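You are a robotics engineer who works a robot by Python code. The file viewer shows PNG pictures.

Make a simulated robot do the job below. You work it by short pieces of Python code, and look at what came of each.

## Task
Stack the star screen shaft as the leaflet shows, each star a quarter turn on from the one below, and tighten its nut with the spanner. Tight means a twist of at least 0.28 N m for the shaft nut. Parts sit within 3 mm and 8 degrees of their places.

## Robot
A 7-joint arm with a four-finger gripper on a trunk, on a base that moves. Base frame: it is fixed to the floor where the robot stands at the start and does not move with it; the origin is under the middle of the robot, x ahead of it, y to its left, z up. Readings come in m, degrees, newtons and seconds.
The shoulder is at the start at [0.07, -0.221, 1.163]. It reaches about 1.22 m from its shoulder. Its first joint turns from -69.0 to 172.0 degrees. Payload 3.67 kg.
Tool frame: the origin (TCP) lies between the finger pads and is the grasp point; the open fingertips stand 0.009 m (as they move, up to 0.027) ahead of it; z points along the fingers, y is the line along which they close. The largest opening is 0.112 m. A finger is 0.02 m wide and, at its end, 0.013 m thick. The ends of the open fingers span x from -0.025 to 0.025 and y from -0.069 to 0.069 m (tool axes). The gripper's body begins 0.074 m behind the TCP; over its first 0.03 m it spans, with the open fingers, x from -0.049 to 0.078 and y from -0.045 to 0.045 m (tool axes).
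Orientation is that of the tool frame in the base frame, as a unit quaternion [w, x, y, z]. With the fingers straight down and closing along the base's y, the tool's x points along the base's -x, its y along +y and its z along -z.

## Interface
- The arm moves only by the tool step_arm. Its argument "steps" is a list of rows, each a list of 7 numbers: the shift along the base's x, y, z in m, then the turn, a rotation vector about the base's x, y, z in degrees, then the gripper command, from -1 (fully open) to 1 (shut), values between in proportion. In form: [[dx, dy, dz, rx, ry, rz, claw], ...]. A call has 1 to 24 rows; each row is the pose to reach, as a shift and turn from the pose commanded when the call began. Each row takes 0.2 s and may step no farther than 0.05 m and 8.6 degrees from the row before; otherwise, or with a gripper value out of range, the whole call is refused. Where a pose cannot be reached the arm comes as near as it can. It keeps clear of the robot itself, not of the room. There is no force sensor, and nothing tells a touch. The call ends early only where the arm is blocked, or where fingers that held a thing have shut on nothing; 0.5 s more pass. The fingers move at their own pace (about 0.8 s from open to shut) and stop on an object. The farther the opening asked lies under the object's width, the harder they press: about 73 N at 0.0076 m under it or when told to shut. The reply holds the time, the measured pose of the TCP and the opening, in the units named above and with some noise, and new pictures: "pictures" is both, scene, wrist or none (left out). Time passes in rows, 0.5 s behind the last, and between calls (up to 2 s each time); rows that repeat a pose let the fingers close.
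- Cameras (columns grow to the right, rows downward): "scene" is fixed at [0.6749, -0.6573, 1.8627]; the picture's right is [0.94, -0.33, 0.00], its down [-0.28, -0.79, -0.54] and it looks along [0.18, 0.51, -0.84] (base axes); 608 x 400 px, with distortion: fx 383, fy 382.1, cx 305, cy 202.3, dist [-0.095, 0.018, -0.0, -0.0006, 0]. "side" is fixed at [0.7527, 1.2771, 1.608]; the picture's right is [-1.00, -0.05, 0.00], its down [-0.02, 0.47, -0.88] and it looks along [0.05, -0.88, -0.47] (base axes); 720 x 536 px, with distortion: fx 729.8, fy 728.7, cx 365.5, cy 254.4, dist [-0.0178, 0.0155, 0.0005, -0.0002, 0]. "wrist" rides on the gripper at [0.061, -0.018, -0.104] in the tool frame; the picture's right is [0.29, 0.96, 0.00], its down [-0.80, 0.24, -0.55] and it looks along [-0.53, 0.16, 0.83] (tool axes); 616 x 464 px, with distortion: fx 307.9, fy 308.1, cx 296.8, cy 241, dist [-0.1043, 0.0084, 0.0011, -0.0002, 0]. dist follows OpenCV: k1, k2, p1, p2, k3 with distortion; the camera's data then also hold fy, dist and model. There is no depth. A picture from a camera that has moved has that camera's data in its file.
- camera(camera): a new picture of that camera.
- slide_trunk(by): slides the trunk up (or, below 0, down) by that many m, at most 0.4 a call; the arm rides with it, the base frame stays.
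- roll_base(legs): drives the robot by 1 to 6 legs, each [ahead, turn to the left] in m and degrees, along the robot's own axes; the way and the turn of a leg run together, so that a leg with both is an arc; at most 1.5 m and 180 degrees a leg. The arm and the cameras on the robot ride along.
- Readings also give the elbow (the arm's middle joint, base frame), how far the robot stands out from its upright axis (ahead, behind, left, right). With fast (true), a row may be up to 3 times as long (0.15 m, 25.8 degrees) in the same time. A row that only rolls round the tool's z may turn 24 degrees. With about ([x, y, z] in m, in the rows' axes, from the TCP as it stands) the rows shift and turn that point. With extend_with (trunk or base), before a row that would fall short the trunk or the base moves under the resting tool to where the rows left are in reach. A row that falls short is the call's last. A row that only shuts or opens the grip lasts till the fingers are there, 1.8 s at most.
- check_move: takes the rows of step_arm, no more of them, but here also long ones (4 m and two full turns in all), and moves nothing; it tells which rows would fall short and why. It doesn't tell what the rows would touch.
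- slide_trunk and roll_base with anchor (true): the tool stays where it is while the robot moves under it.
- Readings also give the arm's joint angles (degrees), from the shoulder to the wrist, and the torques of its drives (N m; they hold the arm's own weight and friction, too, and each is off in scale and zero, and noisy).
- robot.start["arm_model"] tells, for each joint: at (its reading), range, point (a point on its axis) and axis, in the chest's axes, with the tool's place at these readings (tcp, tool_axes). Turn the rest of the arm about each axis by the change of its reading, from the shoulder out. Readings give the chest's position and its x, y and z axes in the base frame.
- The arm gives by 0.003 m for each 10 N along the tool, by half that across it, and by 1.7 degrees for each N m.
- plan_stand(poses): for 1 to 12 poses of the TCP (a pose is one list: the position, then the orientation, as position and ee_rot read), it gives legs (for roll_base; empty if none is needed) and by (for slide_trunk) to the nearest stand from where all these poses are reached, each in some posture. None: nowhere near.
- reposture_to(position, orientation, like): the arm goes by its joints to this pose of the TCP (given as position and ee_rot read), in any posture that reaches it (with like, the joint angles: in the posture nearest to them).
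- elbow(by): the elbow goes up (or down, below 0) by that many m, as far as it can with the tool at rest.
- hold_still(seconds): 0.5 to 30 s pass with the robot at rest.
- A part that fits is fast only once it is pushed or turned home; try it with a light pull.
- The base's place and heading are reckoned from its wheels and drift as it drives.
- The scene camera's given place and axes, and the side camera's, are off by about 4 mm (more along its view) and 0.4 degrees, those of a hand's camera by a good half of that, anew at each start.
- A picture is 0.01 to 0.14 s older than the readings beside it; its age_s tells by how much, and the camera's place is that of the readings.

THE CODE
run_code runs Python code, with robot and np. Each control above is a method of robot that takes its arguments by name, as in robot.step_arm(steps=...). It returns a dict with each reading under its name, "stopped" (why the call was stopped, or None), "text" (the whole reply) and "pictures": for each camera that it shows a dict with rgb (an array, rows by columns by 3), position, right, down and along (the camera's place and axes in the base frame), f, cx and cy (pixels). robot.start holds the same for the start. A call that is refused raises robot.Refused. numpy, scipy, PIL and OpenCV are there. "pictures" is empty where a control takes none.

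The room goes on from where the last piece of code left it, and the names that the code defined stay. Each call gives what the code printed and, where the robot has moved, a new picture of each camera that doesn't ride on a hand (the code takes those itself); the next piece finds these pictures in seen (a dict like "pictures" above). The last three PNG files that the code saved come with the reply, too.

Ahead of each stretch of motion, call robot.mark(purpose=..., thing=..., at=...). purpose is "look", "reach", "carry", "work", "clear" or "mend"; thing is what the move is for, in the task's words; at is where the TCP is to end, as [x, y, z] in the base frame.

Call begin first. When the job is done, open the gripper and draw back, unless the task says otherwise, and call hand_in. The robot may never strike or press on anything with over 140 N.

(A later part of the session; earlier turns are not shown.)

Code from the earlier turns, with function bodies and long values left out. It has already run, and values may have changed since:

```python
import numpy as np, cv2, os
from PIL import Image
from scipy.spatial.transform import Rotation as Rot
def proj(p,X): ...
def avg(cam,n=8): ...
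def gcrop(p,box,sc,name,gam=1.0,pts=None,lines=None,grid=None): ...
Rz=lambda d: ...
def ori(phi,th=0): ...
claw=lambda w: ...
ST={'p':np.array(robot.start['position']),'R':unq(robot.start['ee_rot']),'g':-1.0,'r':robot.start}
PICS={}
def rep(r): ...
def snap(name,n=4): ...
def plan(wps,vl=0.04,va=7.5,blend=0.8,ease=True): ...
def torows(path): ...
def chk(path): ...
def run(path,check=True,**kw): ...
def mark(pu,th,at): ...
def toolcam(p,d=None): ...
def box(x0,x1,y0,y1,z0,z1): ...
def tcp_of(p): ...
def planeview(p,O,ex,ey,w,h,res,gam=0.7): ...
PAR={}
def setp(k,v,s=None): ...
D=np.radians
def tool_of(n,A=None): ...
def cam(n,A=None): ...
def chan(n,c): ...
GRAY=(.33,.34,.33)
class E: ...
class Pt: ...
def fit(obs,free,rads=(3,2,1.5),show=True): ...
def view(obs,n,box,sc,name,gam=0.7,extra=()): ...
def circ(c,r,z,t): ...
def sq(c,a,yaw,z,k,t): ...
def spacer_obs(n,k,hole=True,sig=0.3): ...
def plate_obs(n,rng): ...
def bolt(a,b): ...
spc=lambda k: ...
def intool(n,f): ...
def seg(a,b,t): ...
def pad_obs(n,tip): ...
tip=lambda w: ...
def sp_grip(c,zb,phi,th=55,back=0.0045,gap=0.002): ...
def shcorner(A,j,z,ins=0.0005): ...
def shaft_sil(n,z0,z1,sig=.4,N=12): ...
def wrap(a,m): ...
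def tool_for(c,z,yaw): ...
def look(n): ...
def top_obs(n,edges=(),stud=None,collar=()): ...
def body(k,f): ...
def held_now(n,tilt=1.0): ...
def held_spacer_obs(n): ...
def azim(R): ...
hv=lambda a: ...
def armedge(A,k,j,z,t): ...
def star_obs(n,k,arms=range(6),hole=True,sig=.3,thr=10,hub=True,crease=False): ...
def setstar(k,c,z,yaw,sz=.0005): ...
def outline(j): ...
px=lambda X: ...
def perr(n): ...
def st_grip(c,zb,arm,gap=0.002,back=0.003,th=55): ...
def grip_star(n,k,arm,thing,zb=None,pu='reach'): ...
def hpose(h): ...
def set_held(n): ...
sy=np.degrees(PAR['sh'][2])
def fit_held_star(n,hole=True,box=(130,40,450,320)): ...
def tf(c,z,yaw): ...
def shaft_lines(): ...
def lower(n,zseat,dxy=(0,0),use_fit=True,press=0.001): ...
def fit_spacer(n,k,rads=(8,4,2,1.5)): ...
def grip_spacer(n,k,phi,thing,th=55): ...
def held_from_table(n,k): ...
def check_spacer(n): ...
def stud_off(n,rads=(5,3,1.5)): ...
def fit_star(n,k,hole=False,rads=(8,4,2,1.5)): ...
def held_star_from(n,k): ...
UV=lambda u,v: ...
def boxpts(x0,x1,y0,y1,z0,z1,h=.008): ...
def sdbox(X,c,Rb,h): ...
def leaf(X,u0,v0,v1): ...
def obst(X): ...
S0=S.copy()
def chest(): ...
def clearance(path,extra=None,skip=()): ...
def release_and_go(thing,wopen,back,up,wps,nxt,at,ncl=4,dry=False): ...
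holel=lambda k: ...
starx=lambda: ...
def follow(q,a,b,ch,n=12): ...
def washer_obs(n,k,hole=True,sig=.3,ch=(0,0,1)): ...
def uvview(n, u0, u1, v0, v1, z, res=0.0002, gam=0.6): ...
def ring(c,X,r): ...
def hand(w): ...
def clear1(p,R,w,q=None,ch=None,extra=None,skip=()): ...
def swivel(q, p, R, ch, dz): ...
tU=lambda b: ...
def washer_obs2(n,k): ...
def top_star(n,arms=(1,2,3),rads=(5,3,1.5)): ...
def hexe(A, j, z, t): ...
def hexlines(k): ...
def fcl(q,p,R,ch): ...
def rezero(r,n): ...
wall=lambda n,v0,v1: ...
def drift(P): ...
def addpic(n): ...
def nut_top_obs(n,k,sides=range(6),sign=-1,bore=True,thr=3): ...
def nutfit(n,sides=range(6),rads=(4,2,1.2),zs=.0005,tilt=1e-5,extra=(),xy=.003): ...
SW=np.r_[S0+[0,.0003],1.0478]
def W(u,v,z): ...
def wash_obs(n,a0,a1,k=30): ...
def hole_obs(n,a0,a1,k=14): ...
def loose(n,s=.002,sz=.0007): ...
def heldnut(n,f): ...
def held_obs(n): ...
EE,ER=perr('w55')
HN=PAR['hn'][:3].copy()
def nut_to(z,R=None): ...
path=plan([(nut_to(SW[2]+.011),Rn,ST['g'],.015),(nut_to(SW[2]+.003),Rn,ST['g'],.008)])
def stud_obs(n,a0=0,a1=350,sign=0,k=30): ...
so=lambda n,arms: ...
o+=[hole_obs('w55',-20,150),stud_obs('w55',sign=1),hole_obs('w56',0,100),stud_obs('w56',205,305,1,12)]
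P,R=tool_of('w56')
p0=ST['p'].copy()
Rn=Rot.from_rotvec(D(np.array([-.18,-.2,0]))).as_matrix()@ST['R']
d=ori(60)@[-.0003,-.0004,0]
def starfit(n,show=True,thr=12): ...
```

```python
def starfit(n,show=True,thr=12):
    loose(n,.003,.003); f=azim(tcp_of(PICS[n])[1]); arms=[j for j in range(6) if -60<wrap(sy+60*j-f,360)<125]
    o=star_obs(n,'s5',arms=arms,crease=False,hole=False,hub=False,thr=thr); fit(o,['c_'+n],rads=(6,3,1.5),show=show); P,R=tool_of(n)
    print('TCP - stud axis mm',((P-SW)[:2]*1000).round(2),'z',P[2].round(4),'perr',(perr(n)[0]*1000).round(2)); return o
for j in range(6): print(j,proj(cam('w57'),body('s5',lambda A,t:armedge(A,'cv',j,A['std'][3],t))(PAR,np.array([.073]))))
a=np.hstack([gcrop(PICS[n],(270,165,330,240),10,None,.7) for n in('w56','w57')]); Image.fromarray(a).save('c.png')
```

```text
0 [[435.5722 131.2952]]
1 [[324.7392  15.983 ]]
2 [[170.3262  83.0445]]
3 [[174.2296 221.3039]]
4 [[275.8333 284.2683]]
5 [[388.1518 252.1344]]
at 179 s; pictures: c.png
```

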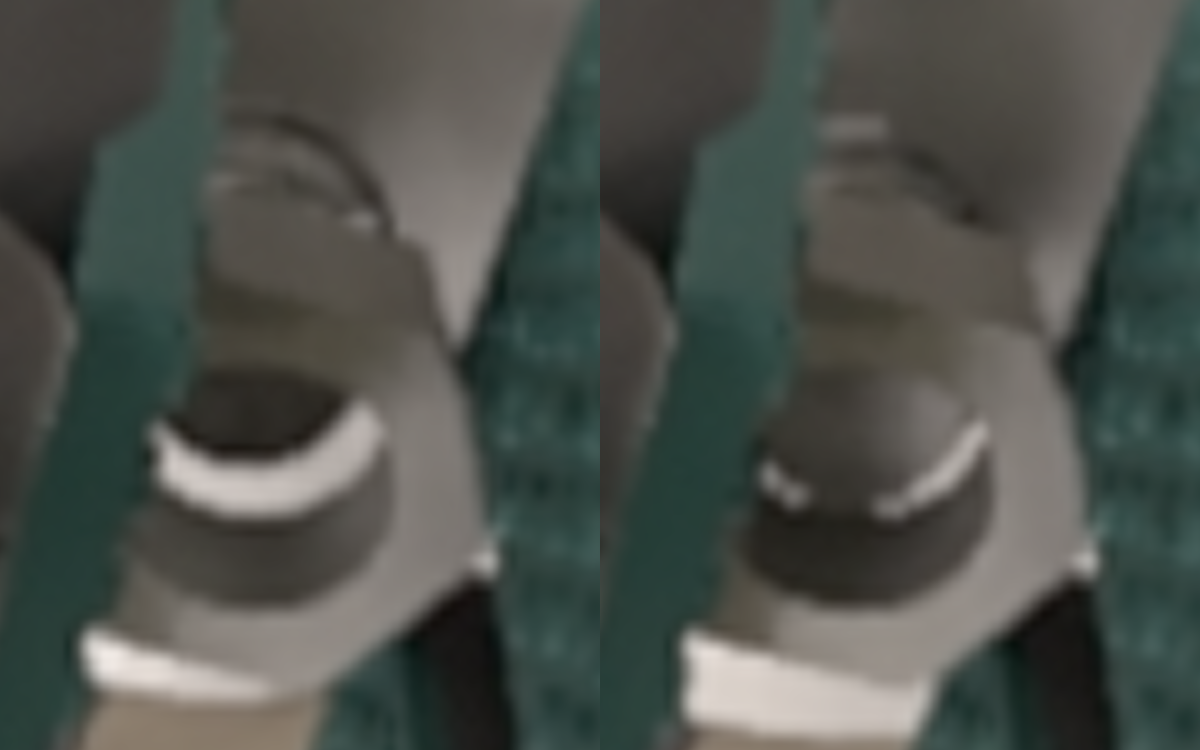

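```python
def starfit(n,show=False,thr=12):
    loose(n,.003,.003); f=azim(tcp_of(PICS[n])[1]); arms=[j for j in range(6) if -65<wrap(sy+60*j-f,360)<125]
    o=star_obs(n,'s5',arms=arms,crease=False,hole=False,hub=False,thr=thr); fit(o,['c_'+n],rads=(6,3,1.5),show=show); P,R=tool_of(n)
    print('TCP - stud axis mm',((P-SW)[:2]*1000).round(2),'z',P[2].round(4),'perr',(perr(n)[0]*1000).round(2)); return o
starfit('w56'); starfit('w57')
p0=ST['p'].copy(); r=run([(p0+ori(60)@[0,-.0003,0]+[0,0,-.0035],ST['R'],ST['g'])],False); look('w58'); o=starfit('w58')
a=np.hstack([gcrop(PICS[n],(270,165,330,240),10,None,.7) for n in('w57','w58')]); Image.fromarray(a).save('c.png')
```

```text
TCP - stud axis mm [ 0.74 -0.22] z 1.0765 perr [ 0.31  1.16 -1.28]
TCP - stud axis mm [-0.32 -0.39] z 1.0718 perr [-0.25  1.06 -0.98]
t 179.3 stop None p [0.8863, -0.0154, 1.0691] err mm [-2.1 -1.6 -0.2] deg [ 0.3   0.01 -0.06] w 0.016 
  q [137.6, 46.4, 57.4, 138.3, -65.0, -71.2, -150.0] tq [31.11, -6.43, 12.69, -7.47, -0.08, -0.01, 0.19] chest [0.4014, 0.0225, 1.1623]
cam-derived err [-2.1 -0.8  0.5] [0.26 0.05 0.15]
TCP - stud axis mm [-0.7   0.28] z 1.0687 perr [-0.37  1.57 -0.56]
at 179 s; pictures: scene, side, a.png, c.png
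```

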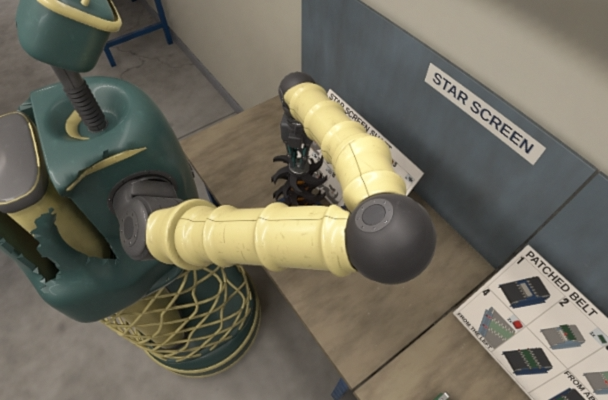

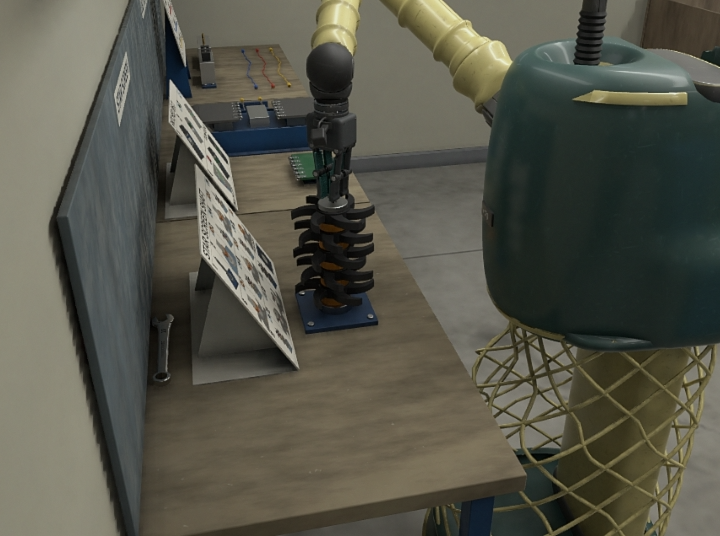

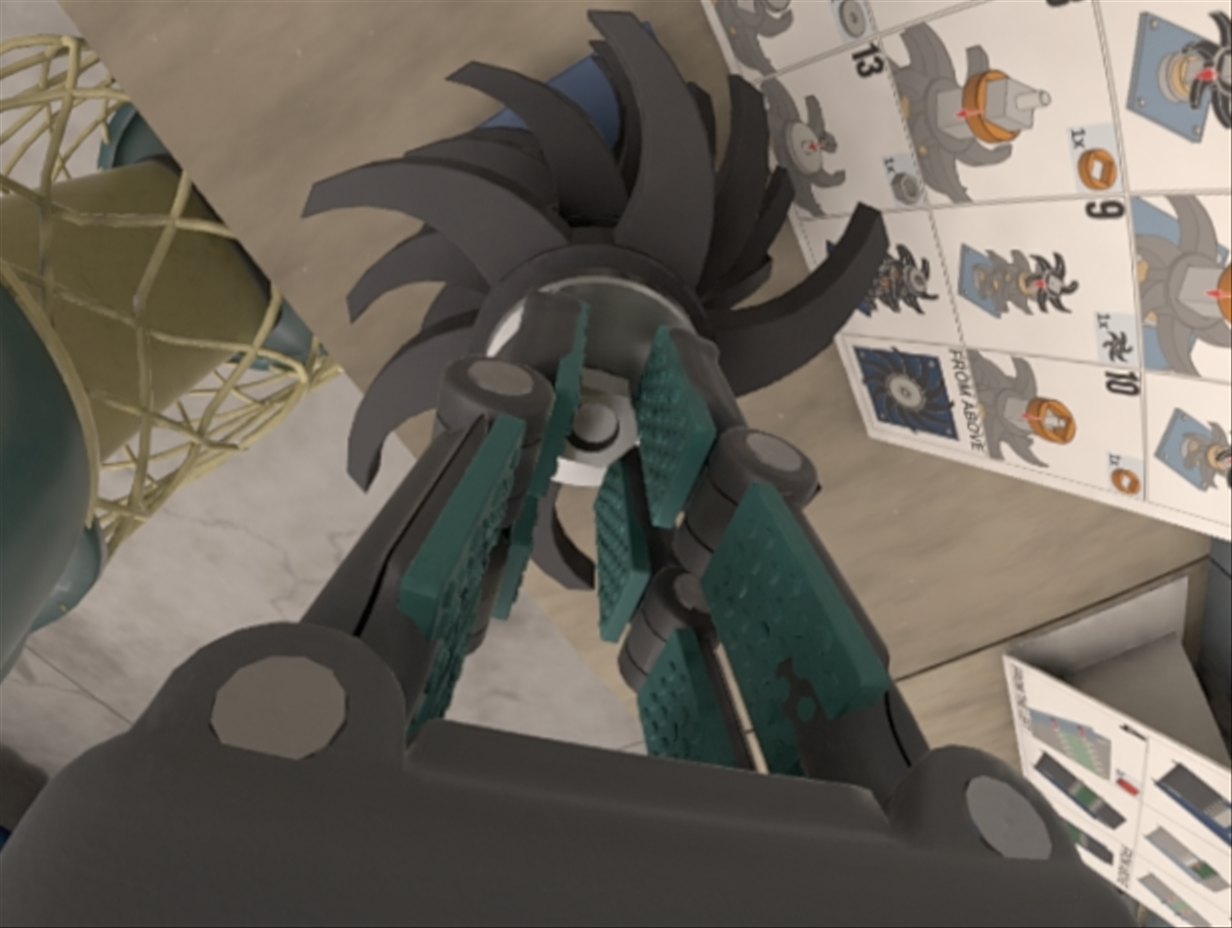

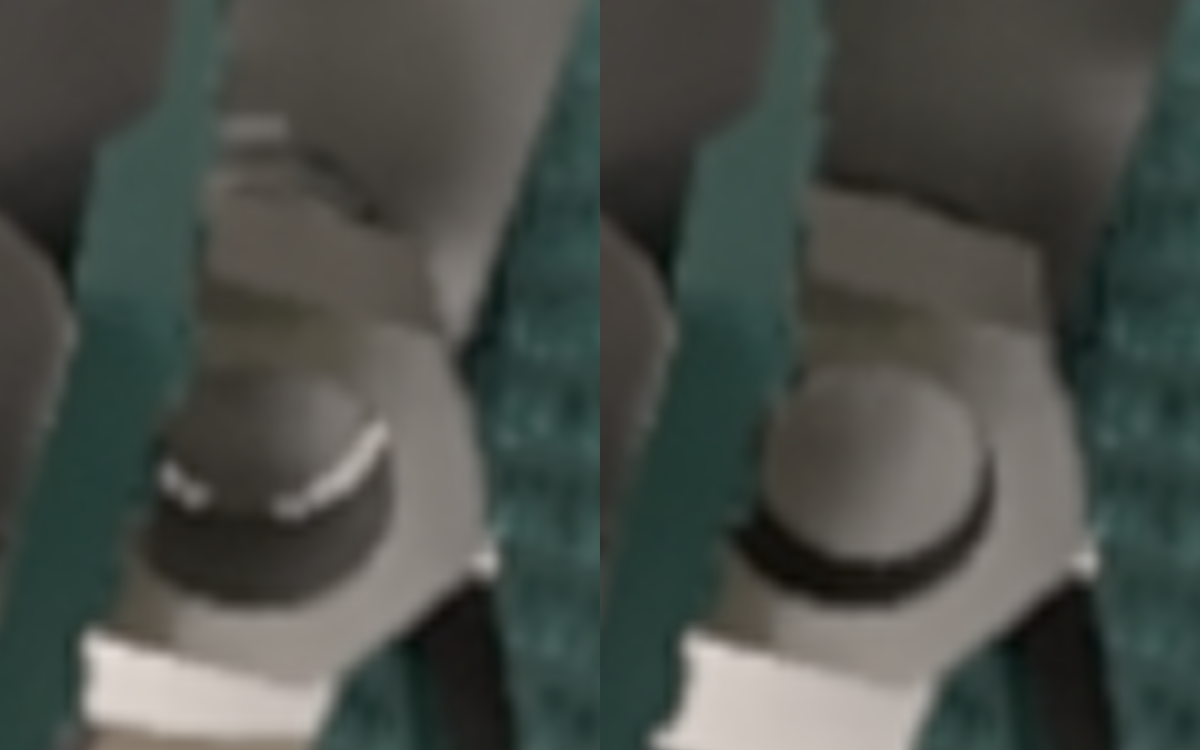

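```python
p0=ST['p'].copy(); r=run([(p0+[.0004,-.0003,-.0045],ST['R'],ST['g'])],False); look('w59'); o=starfit('w59')
a=np.hstack([gcrop(PICS[n],(270,165,330,240),10,None,.7) for n in('w58','w59')]); Image.fromarray(a).save('c.png')
```

```text
t 180.0 stop None p [0.8875, -0.0153, 1.0649] err mm [-1.3 -1.2  0.1] deg [ 0.4   0.07 -0.06] w 0.016 
  q [137.3, 46.4, 57.1, 138.3, -65.5, -70.9, -150.0] tq [31.05, -6.64, 12.73, -7.2, -0.2, -0.02, 0.06] chest [0.4011, 0.0224, 1.1623]
cam-derived err [-1.2  0.8  0.2] [0.4  0.08 0.06]
TCP - stud axis mm [-0.13  0.02] z 1.0647 perr [-0.2   1.62 -0.11]
at 180 s; pictures: scene, side, a.png, c.png
```

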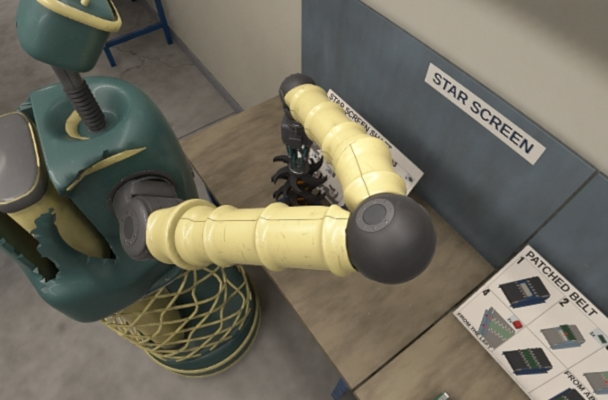

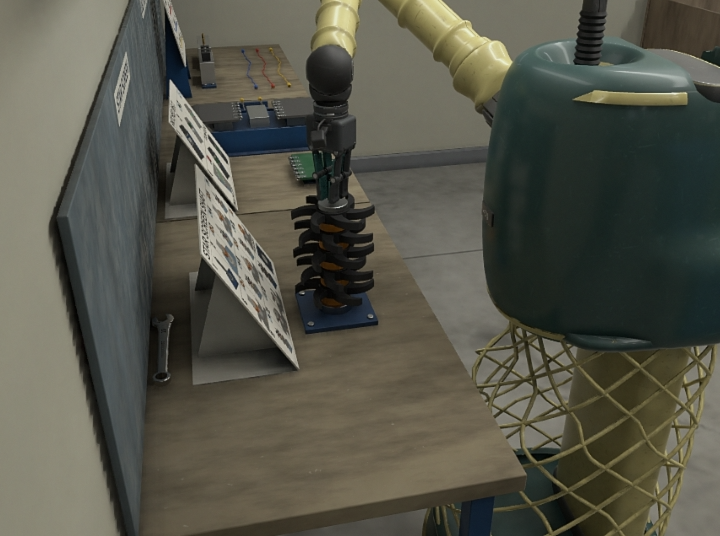

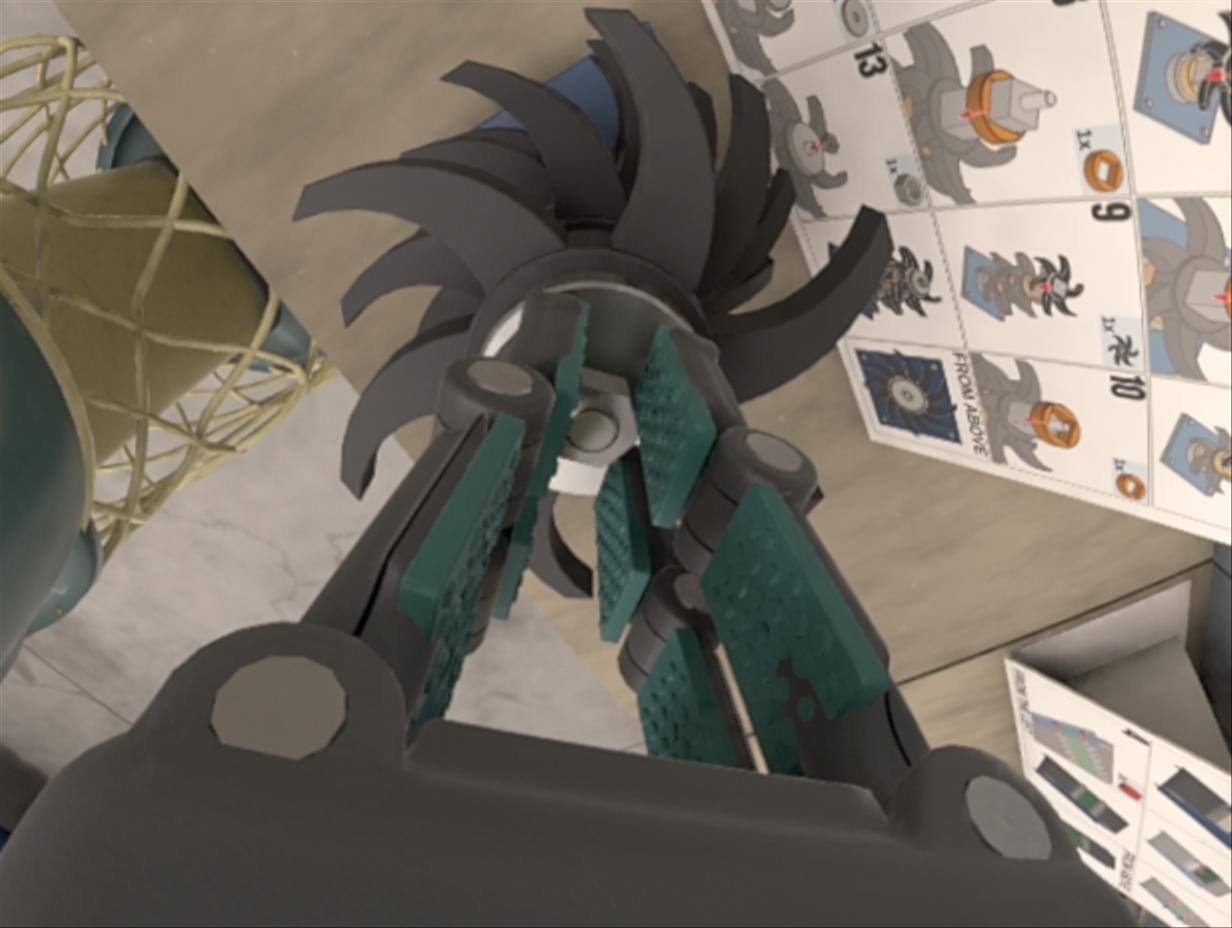

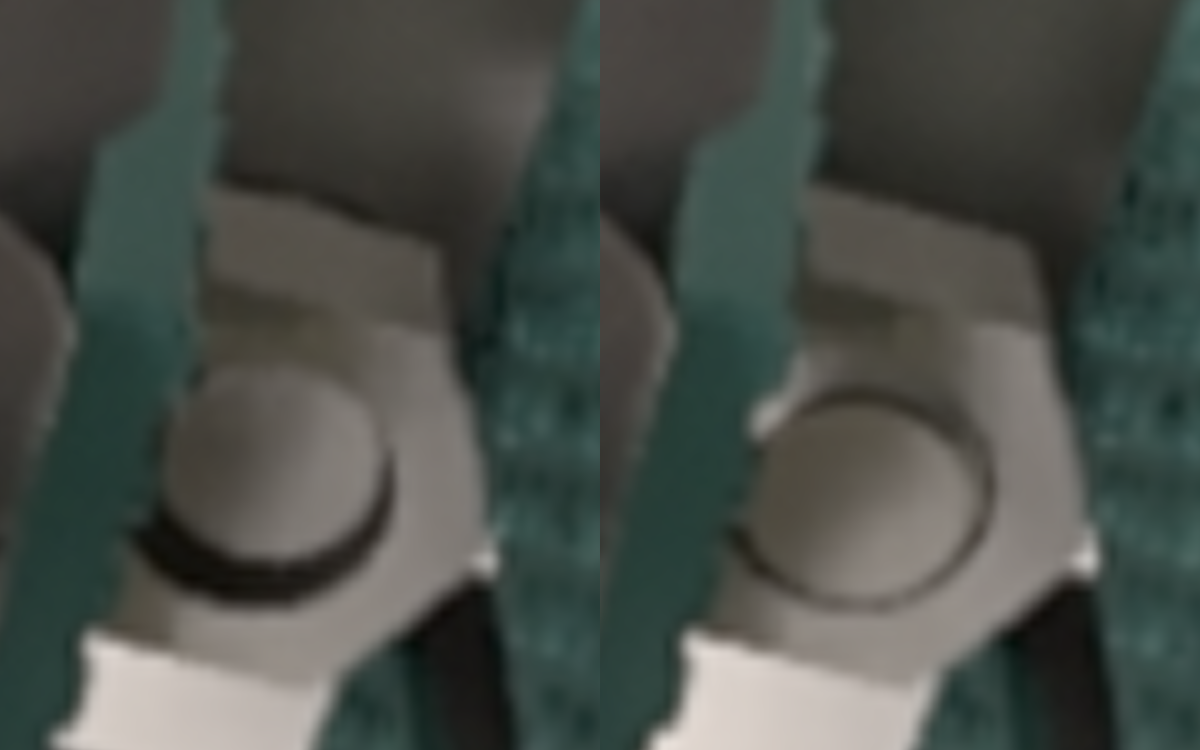

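```python
p0=ST['p'].copy(); r=run([(p0+[.0001,-.0001,-.0037],ST['R'],ST['g'])],False); look('w60'); o=starfit('w60')
a=np.hstack([gcrop(PICS[n],(270,165,330,240),10,None,.7) for n in('w59','w60')]); Image.fromarray(a).save('c.png')
p=avg('side',4); gcrop(p,(295,165,375,225),12,'b.png',0.7);
```

```text
t 180.6 stop None p [0.8875, -0.0153, 1.0648] err mm [-1.4 -1.1  3.7] deg [ 0.4   0.07 -0.06] w 0.016 
  q [137.3, 46.4, 57.0, 138.3, -65.5, -70.8, -150.0] tq [27.31, -6.65, 9.33, -5.28, -0.26, -0.01, 0.1] chest [0.4009, 0.0225, 1.1625]
cam-derived err [-1.3  0.8  3.9] [0.41 0.07 0.05]
TCP - stud axis mm [-0.12  0.04] z 1.0647 perr [-0.3   1.73  3.62]
at 181 s; pictures: scene, side, a.png, c.png, b.png
```

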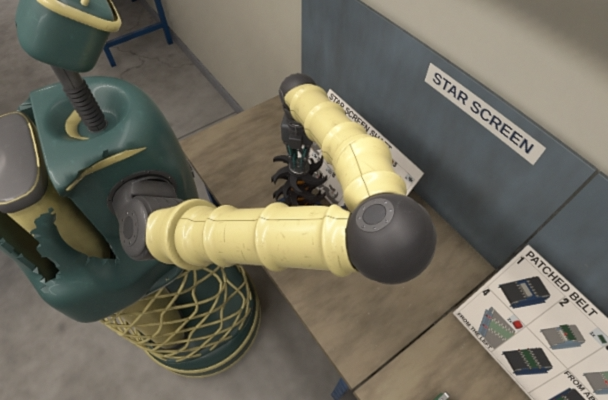

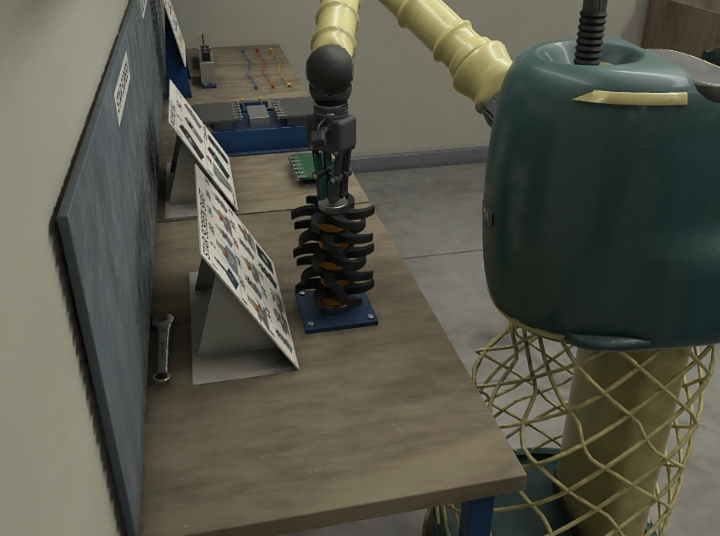

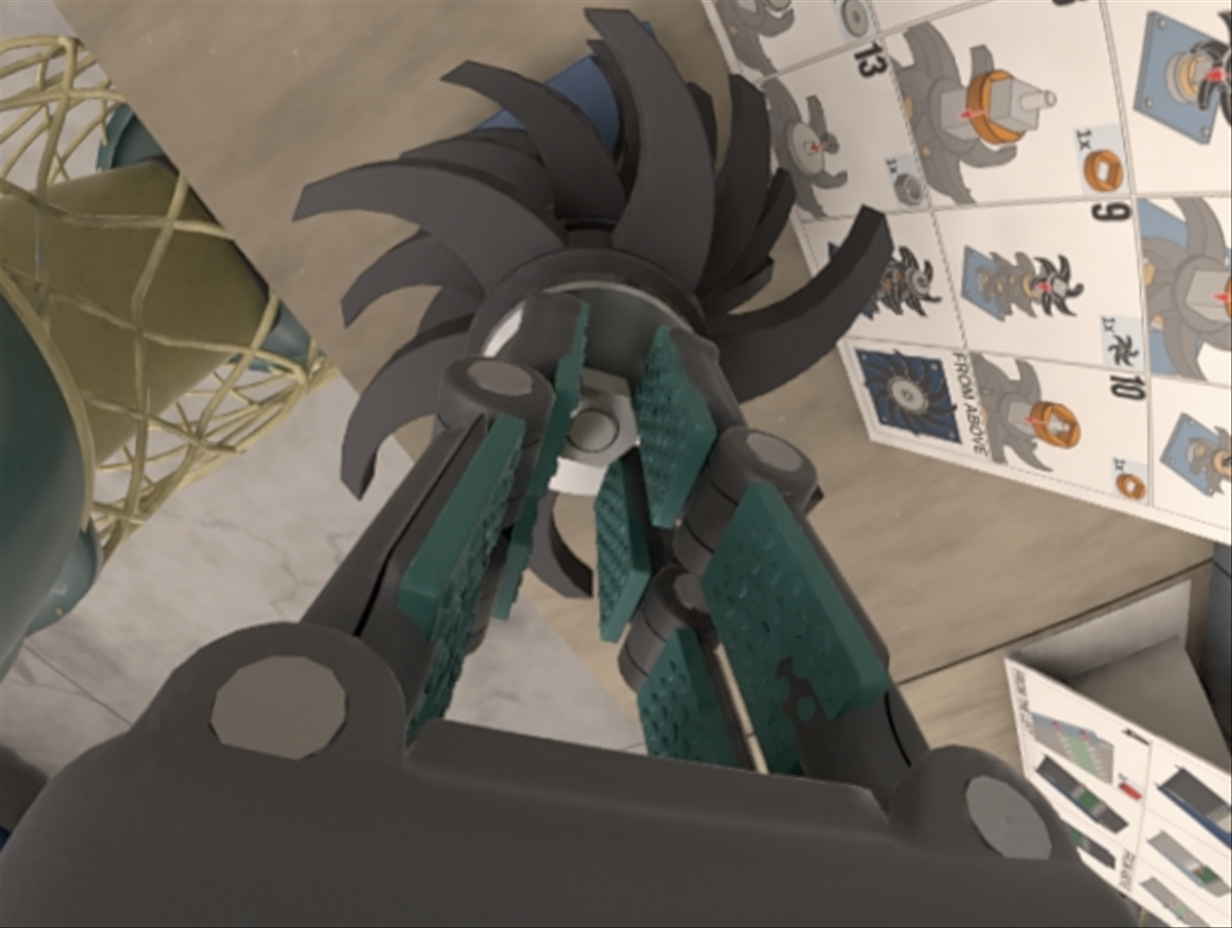

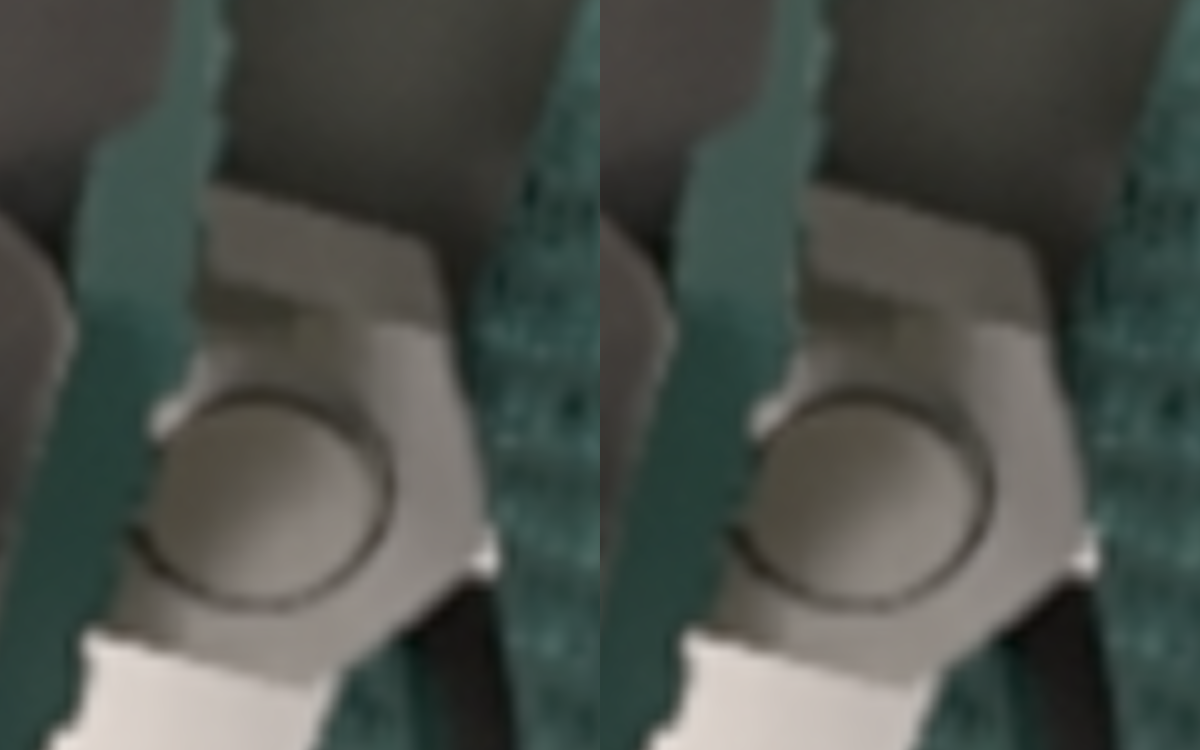

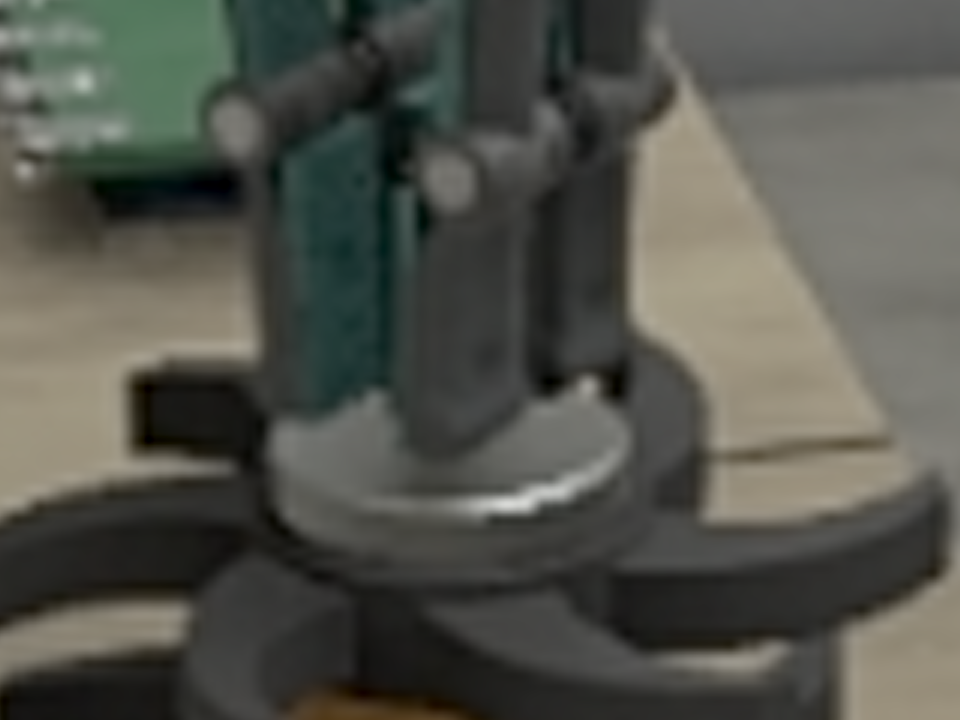

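```python
def roll(a,dz=0.,g=None,g2=None,dxy=(0,0),step=23.9):
    """a>0: clockwise seen from above"""
    n=int(np.ceil(abs(a)/step)); p0,R0=ST['p'].copy(),ST['R']; g=ST['g'] if g is None else g
    return [(p0+np.r_[dxy,dz]*s,R0@Rz(a*s),g) for s in np.arange(1,n+1)/n]
path=roll(300); print(chk(path))
mark('work','shaft nut',ST['p']); r=run(path); look('w61'); o=starfit('w61')
a=np.hstack([gcrop(PICS[n],(270,165,330,240),10,None,.7) for n in('w60','w61')]); Image.fromarray(a).save('c.png')
view(o,'w61',(140,0,450,250),4,'b.png');
```

```text
would fall short: row 8, 9, 10, 11, 12, 13 (row 8: joint 6, 7 at its end (1 is at the shoulder); short by 0.001 m and 139.0 degrees; another posture of the arm reaches the last pose; with extend_with the robot looks for a place from which the rows are in reach)
NOT RUN: would fall short: row 8, 9, 10, 11, 12, 13 (row 8: joint 6, 7 at its end (1 is at the shoulder); short by 0.001 m and 139.0 degrees; another posture of the arm reaches the last pose; with extend_with the robot looks for a place from which the rows are in reach)
Traceback (most recent call last):
  File "code89", line 6, in <module>
    mark('work','shaft nut',ST['p']); r=run(path); look('w61'); o=starfit('w61')
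                                        ~~~^^^^^^
  File "code7", line 33, in run
    if 'every row is in reach' not in t: print('NOT RUN:',t); raise RuntimeError('check')
                                                              ^^^^^^^^^^^^^^^^^^^^^^^^^^^
RuntimeError: check
at 181 s; pictures: scene, side
```

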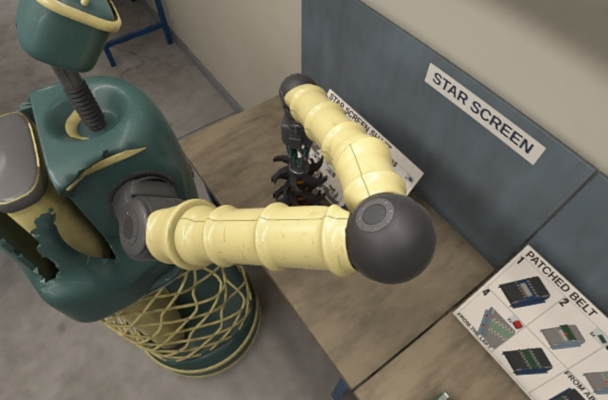

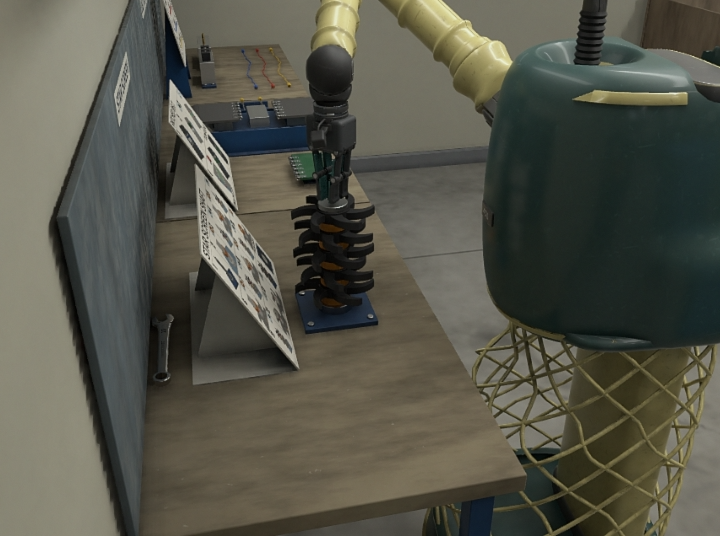

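```python
def torows(path):
    out=[]; prev=np.zeros(3)
    for p,R,g in path:
        v=np.degrees(Rot.from_matrix(R@ST['R'].T).as_rotvec()); m=np.linalg.norm(v)
        if m>1e-6: v=min((v*(m+360*k)/m for k in(-1,0,1)),key=lambda c:np.linalg.norm(c-prev))
        prev=v; out.append([*map(float,p-ST['p']),*map(float,v),float(np.clip(g,-1,1))])
    return out
path=roll(300); print(chk(path), np.round(torows(path)[-1],2))
r=run(path); look('w61'); o=starfit('w61')
a=np.hstack([gcrop(PICS[n],(270,165,330,240),10,None,.7) for n in('w60','w61')]); Image.fromarray(a).save('c.png')
view(o,'w61',(140,0,450,250),4,'b.png');
```

```text
every row is in reach [   0.      0.      0.      1.42   -1.5  -299.99    0.78]
t 183.7 stop None p [0.8866, -0.0159, 1.0627] err mm [-2.3 -1.7  1.6] deg [0.23 0.17 0.19] w 0.016 
  q [169.6, 3.1, 14.8, 138.3, -10.6, -32.9, 94.4] tq [21.35, 2.91, 0.36, -9.6, -0.08, 0.1, 0.24] chest [0.4006, 0.0224, 1.1619]
cam-derived err [-0.3 -1.   1.9] [0.21 0.24 0.33]
TCP - stud axis mm [0.59 0.22] z 1.0627 perr [0.41 1.91 1.61]
at 184 s; pictures: scene, side, a.png, c.png, b.png
```

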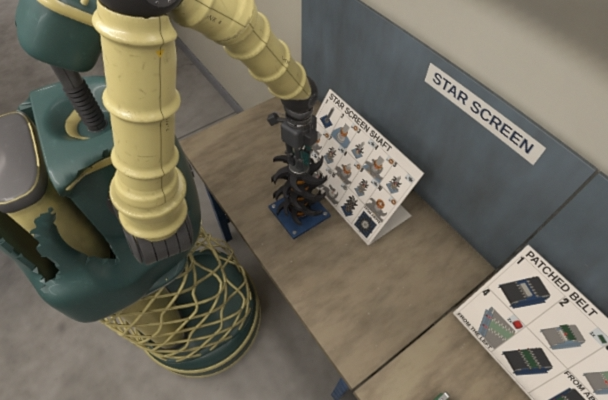

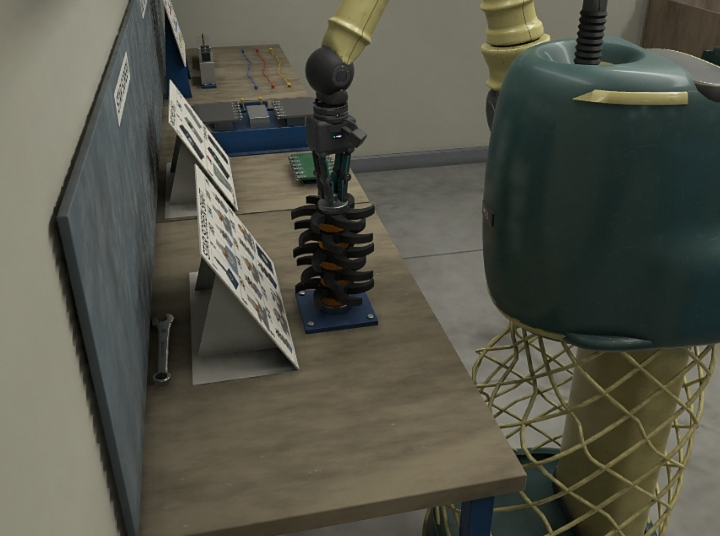

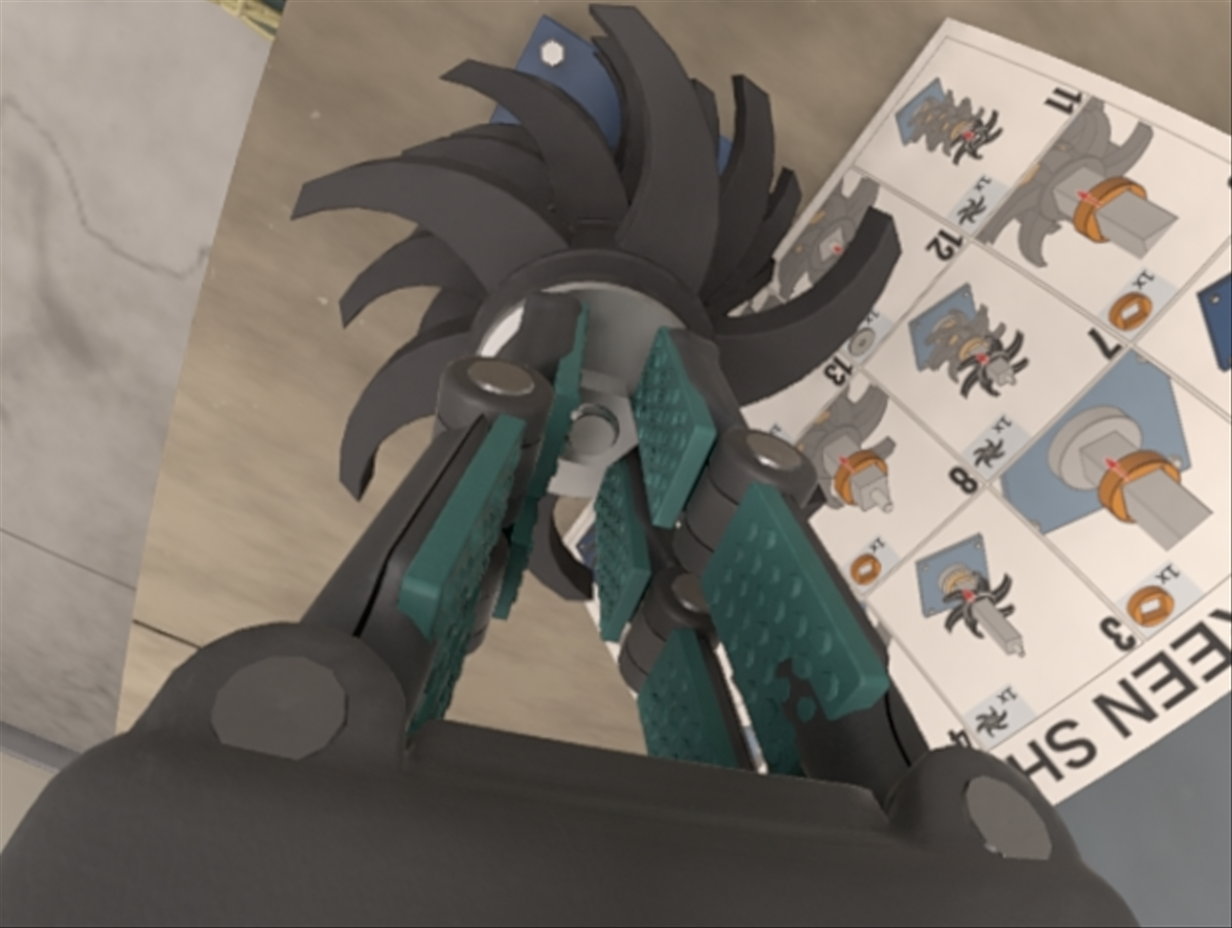

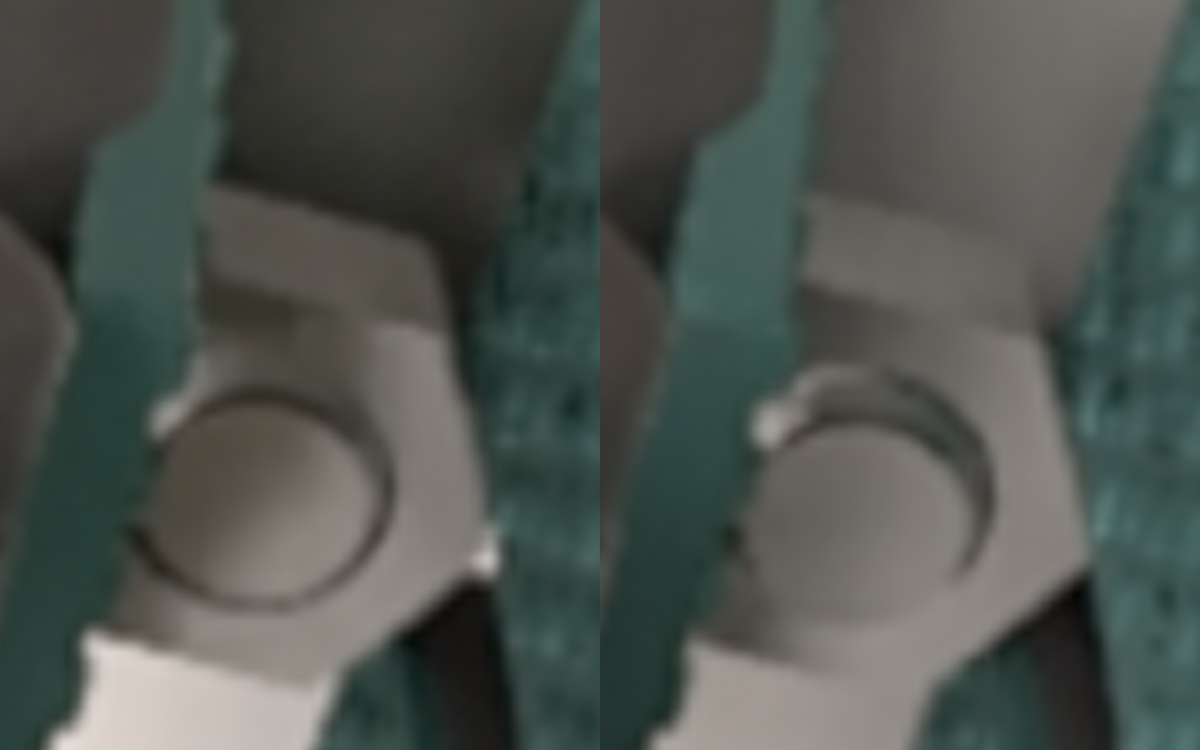

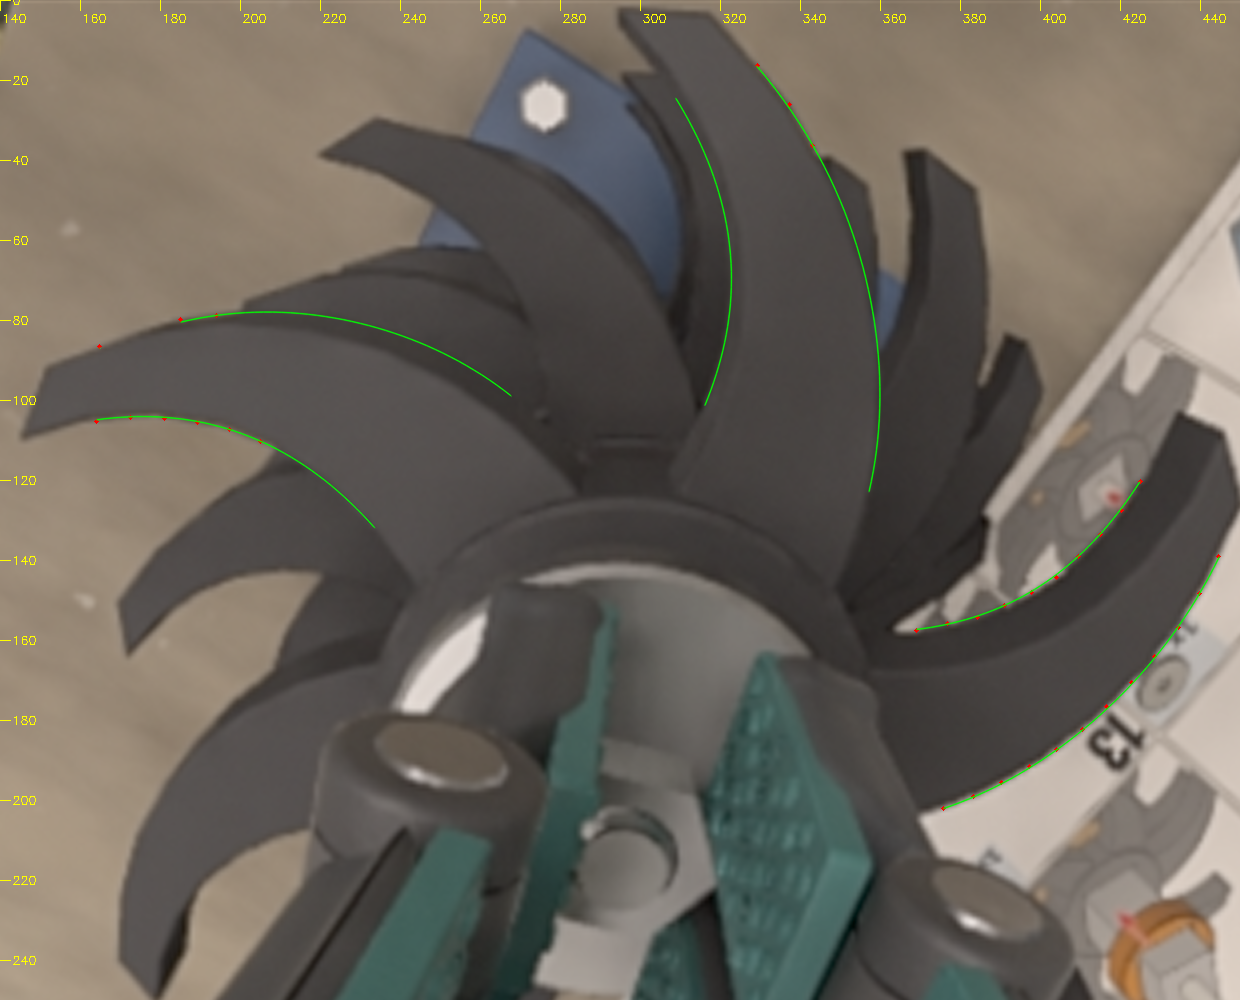

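```python
path=roll(60); path.append((path[-1][0]+[0,0,.0032],path[-1][1],ST['g'])); print(chk(path))
r=run(path); look('w62'); o=starfit('w62')
a=np.hstack([gcrop(PICS[n],(270,165,330,240),10,None,.7) for n in('w60','w62')]); Image.fromarray(a).save('c.png')
print({k:np.round(PAR[k],4) for k in PAR if k.startswith('w')})
```

```text
every row is in reach
t 184.8 stop None p [0.8866, -0.0159, 1.0624] err mm [-2.3 -1.7 -1.9] deg [0.09 0.16 0.14] w 0.016 
  q [169.5, 3.8, 15.3, 138.3, -12.2, -33.2, 156.2] tq [26.25, 2.14, 1.54, -12.01, -0.2, 0.05, 0.17] chest [0.4007, 0.024, 1.1626]
cam-derived err [-1.4 -1.2 -2.2] [0.01 0.32 0.26]
TCP - stud axis mm [0.12 0.26] z 1.0625 perr [-0.05  1.95 -1.76]
{'wa': array([-0.0001, -0.0004,  1.0298,  0.029 ,  0.0075]), 'wad': array([0.029 , 0.0082, 0.0066])}
at 185 s; pictures: scene, side, a.png, c.png
```

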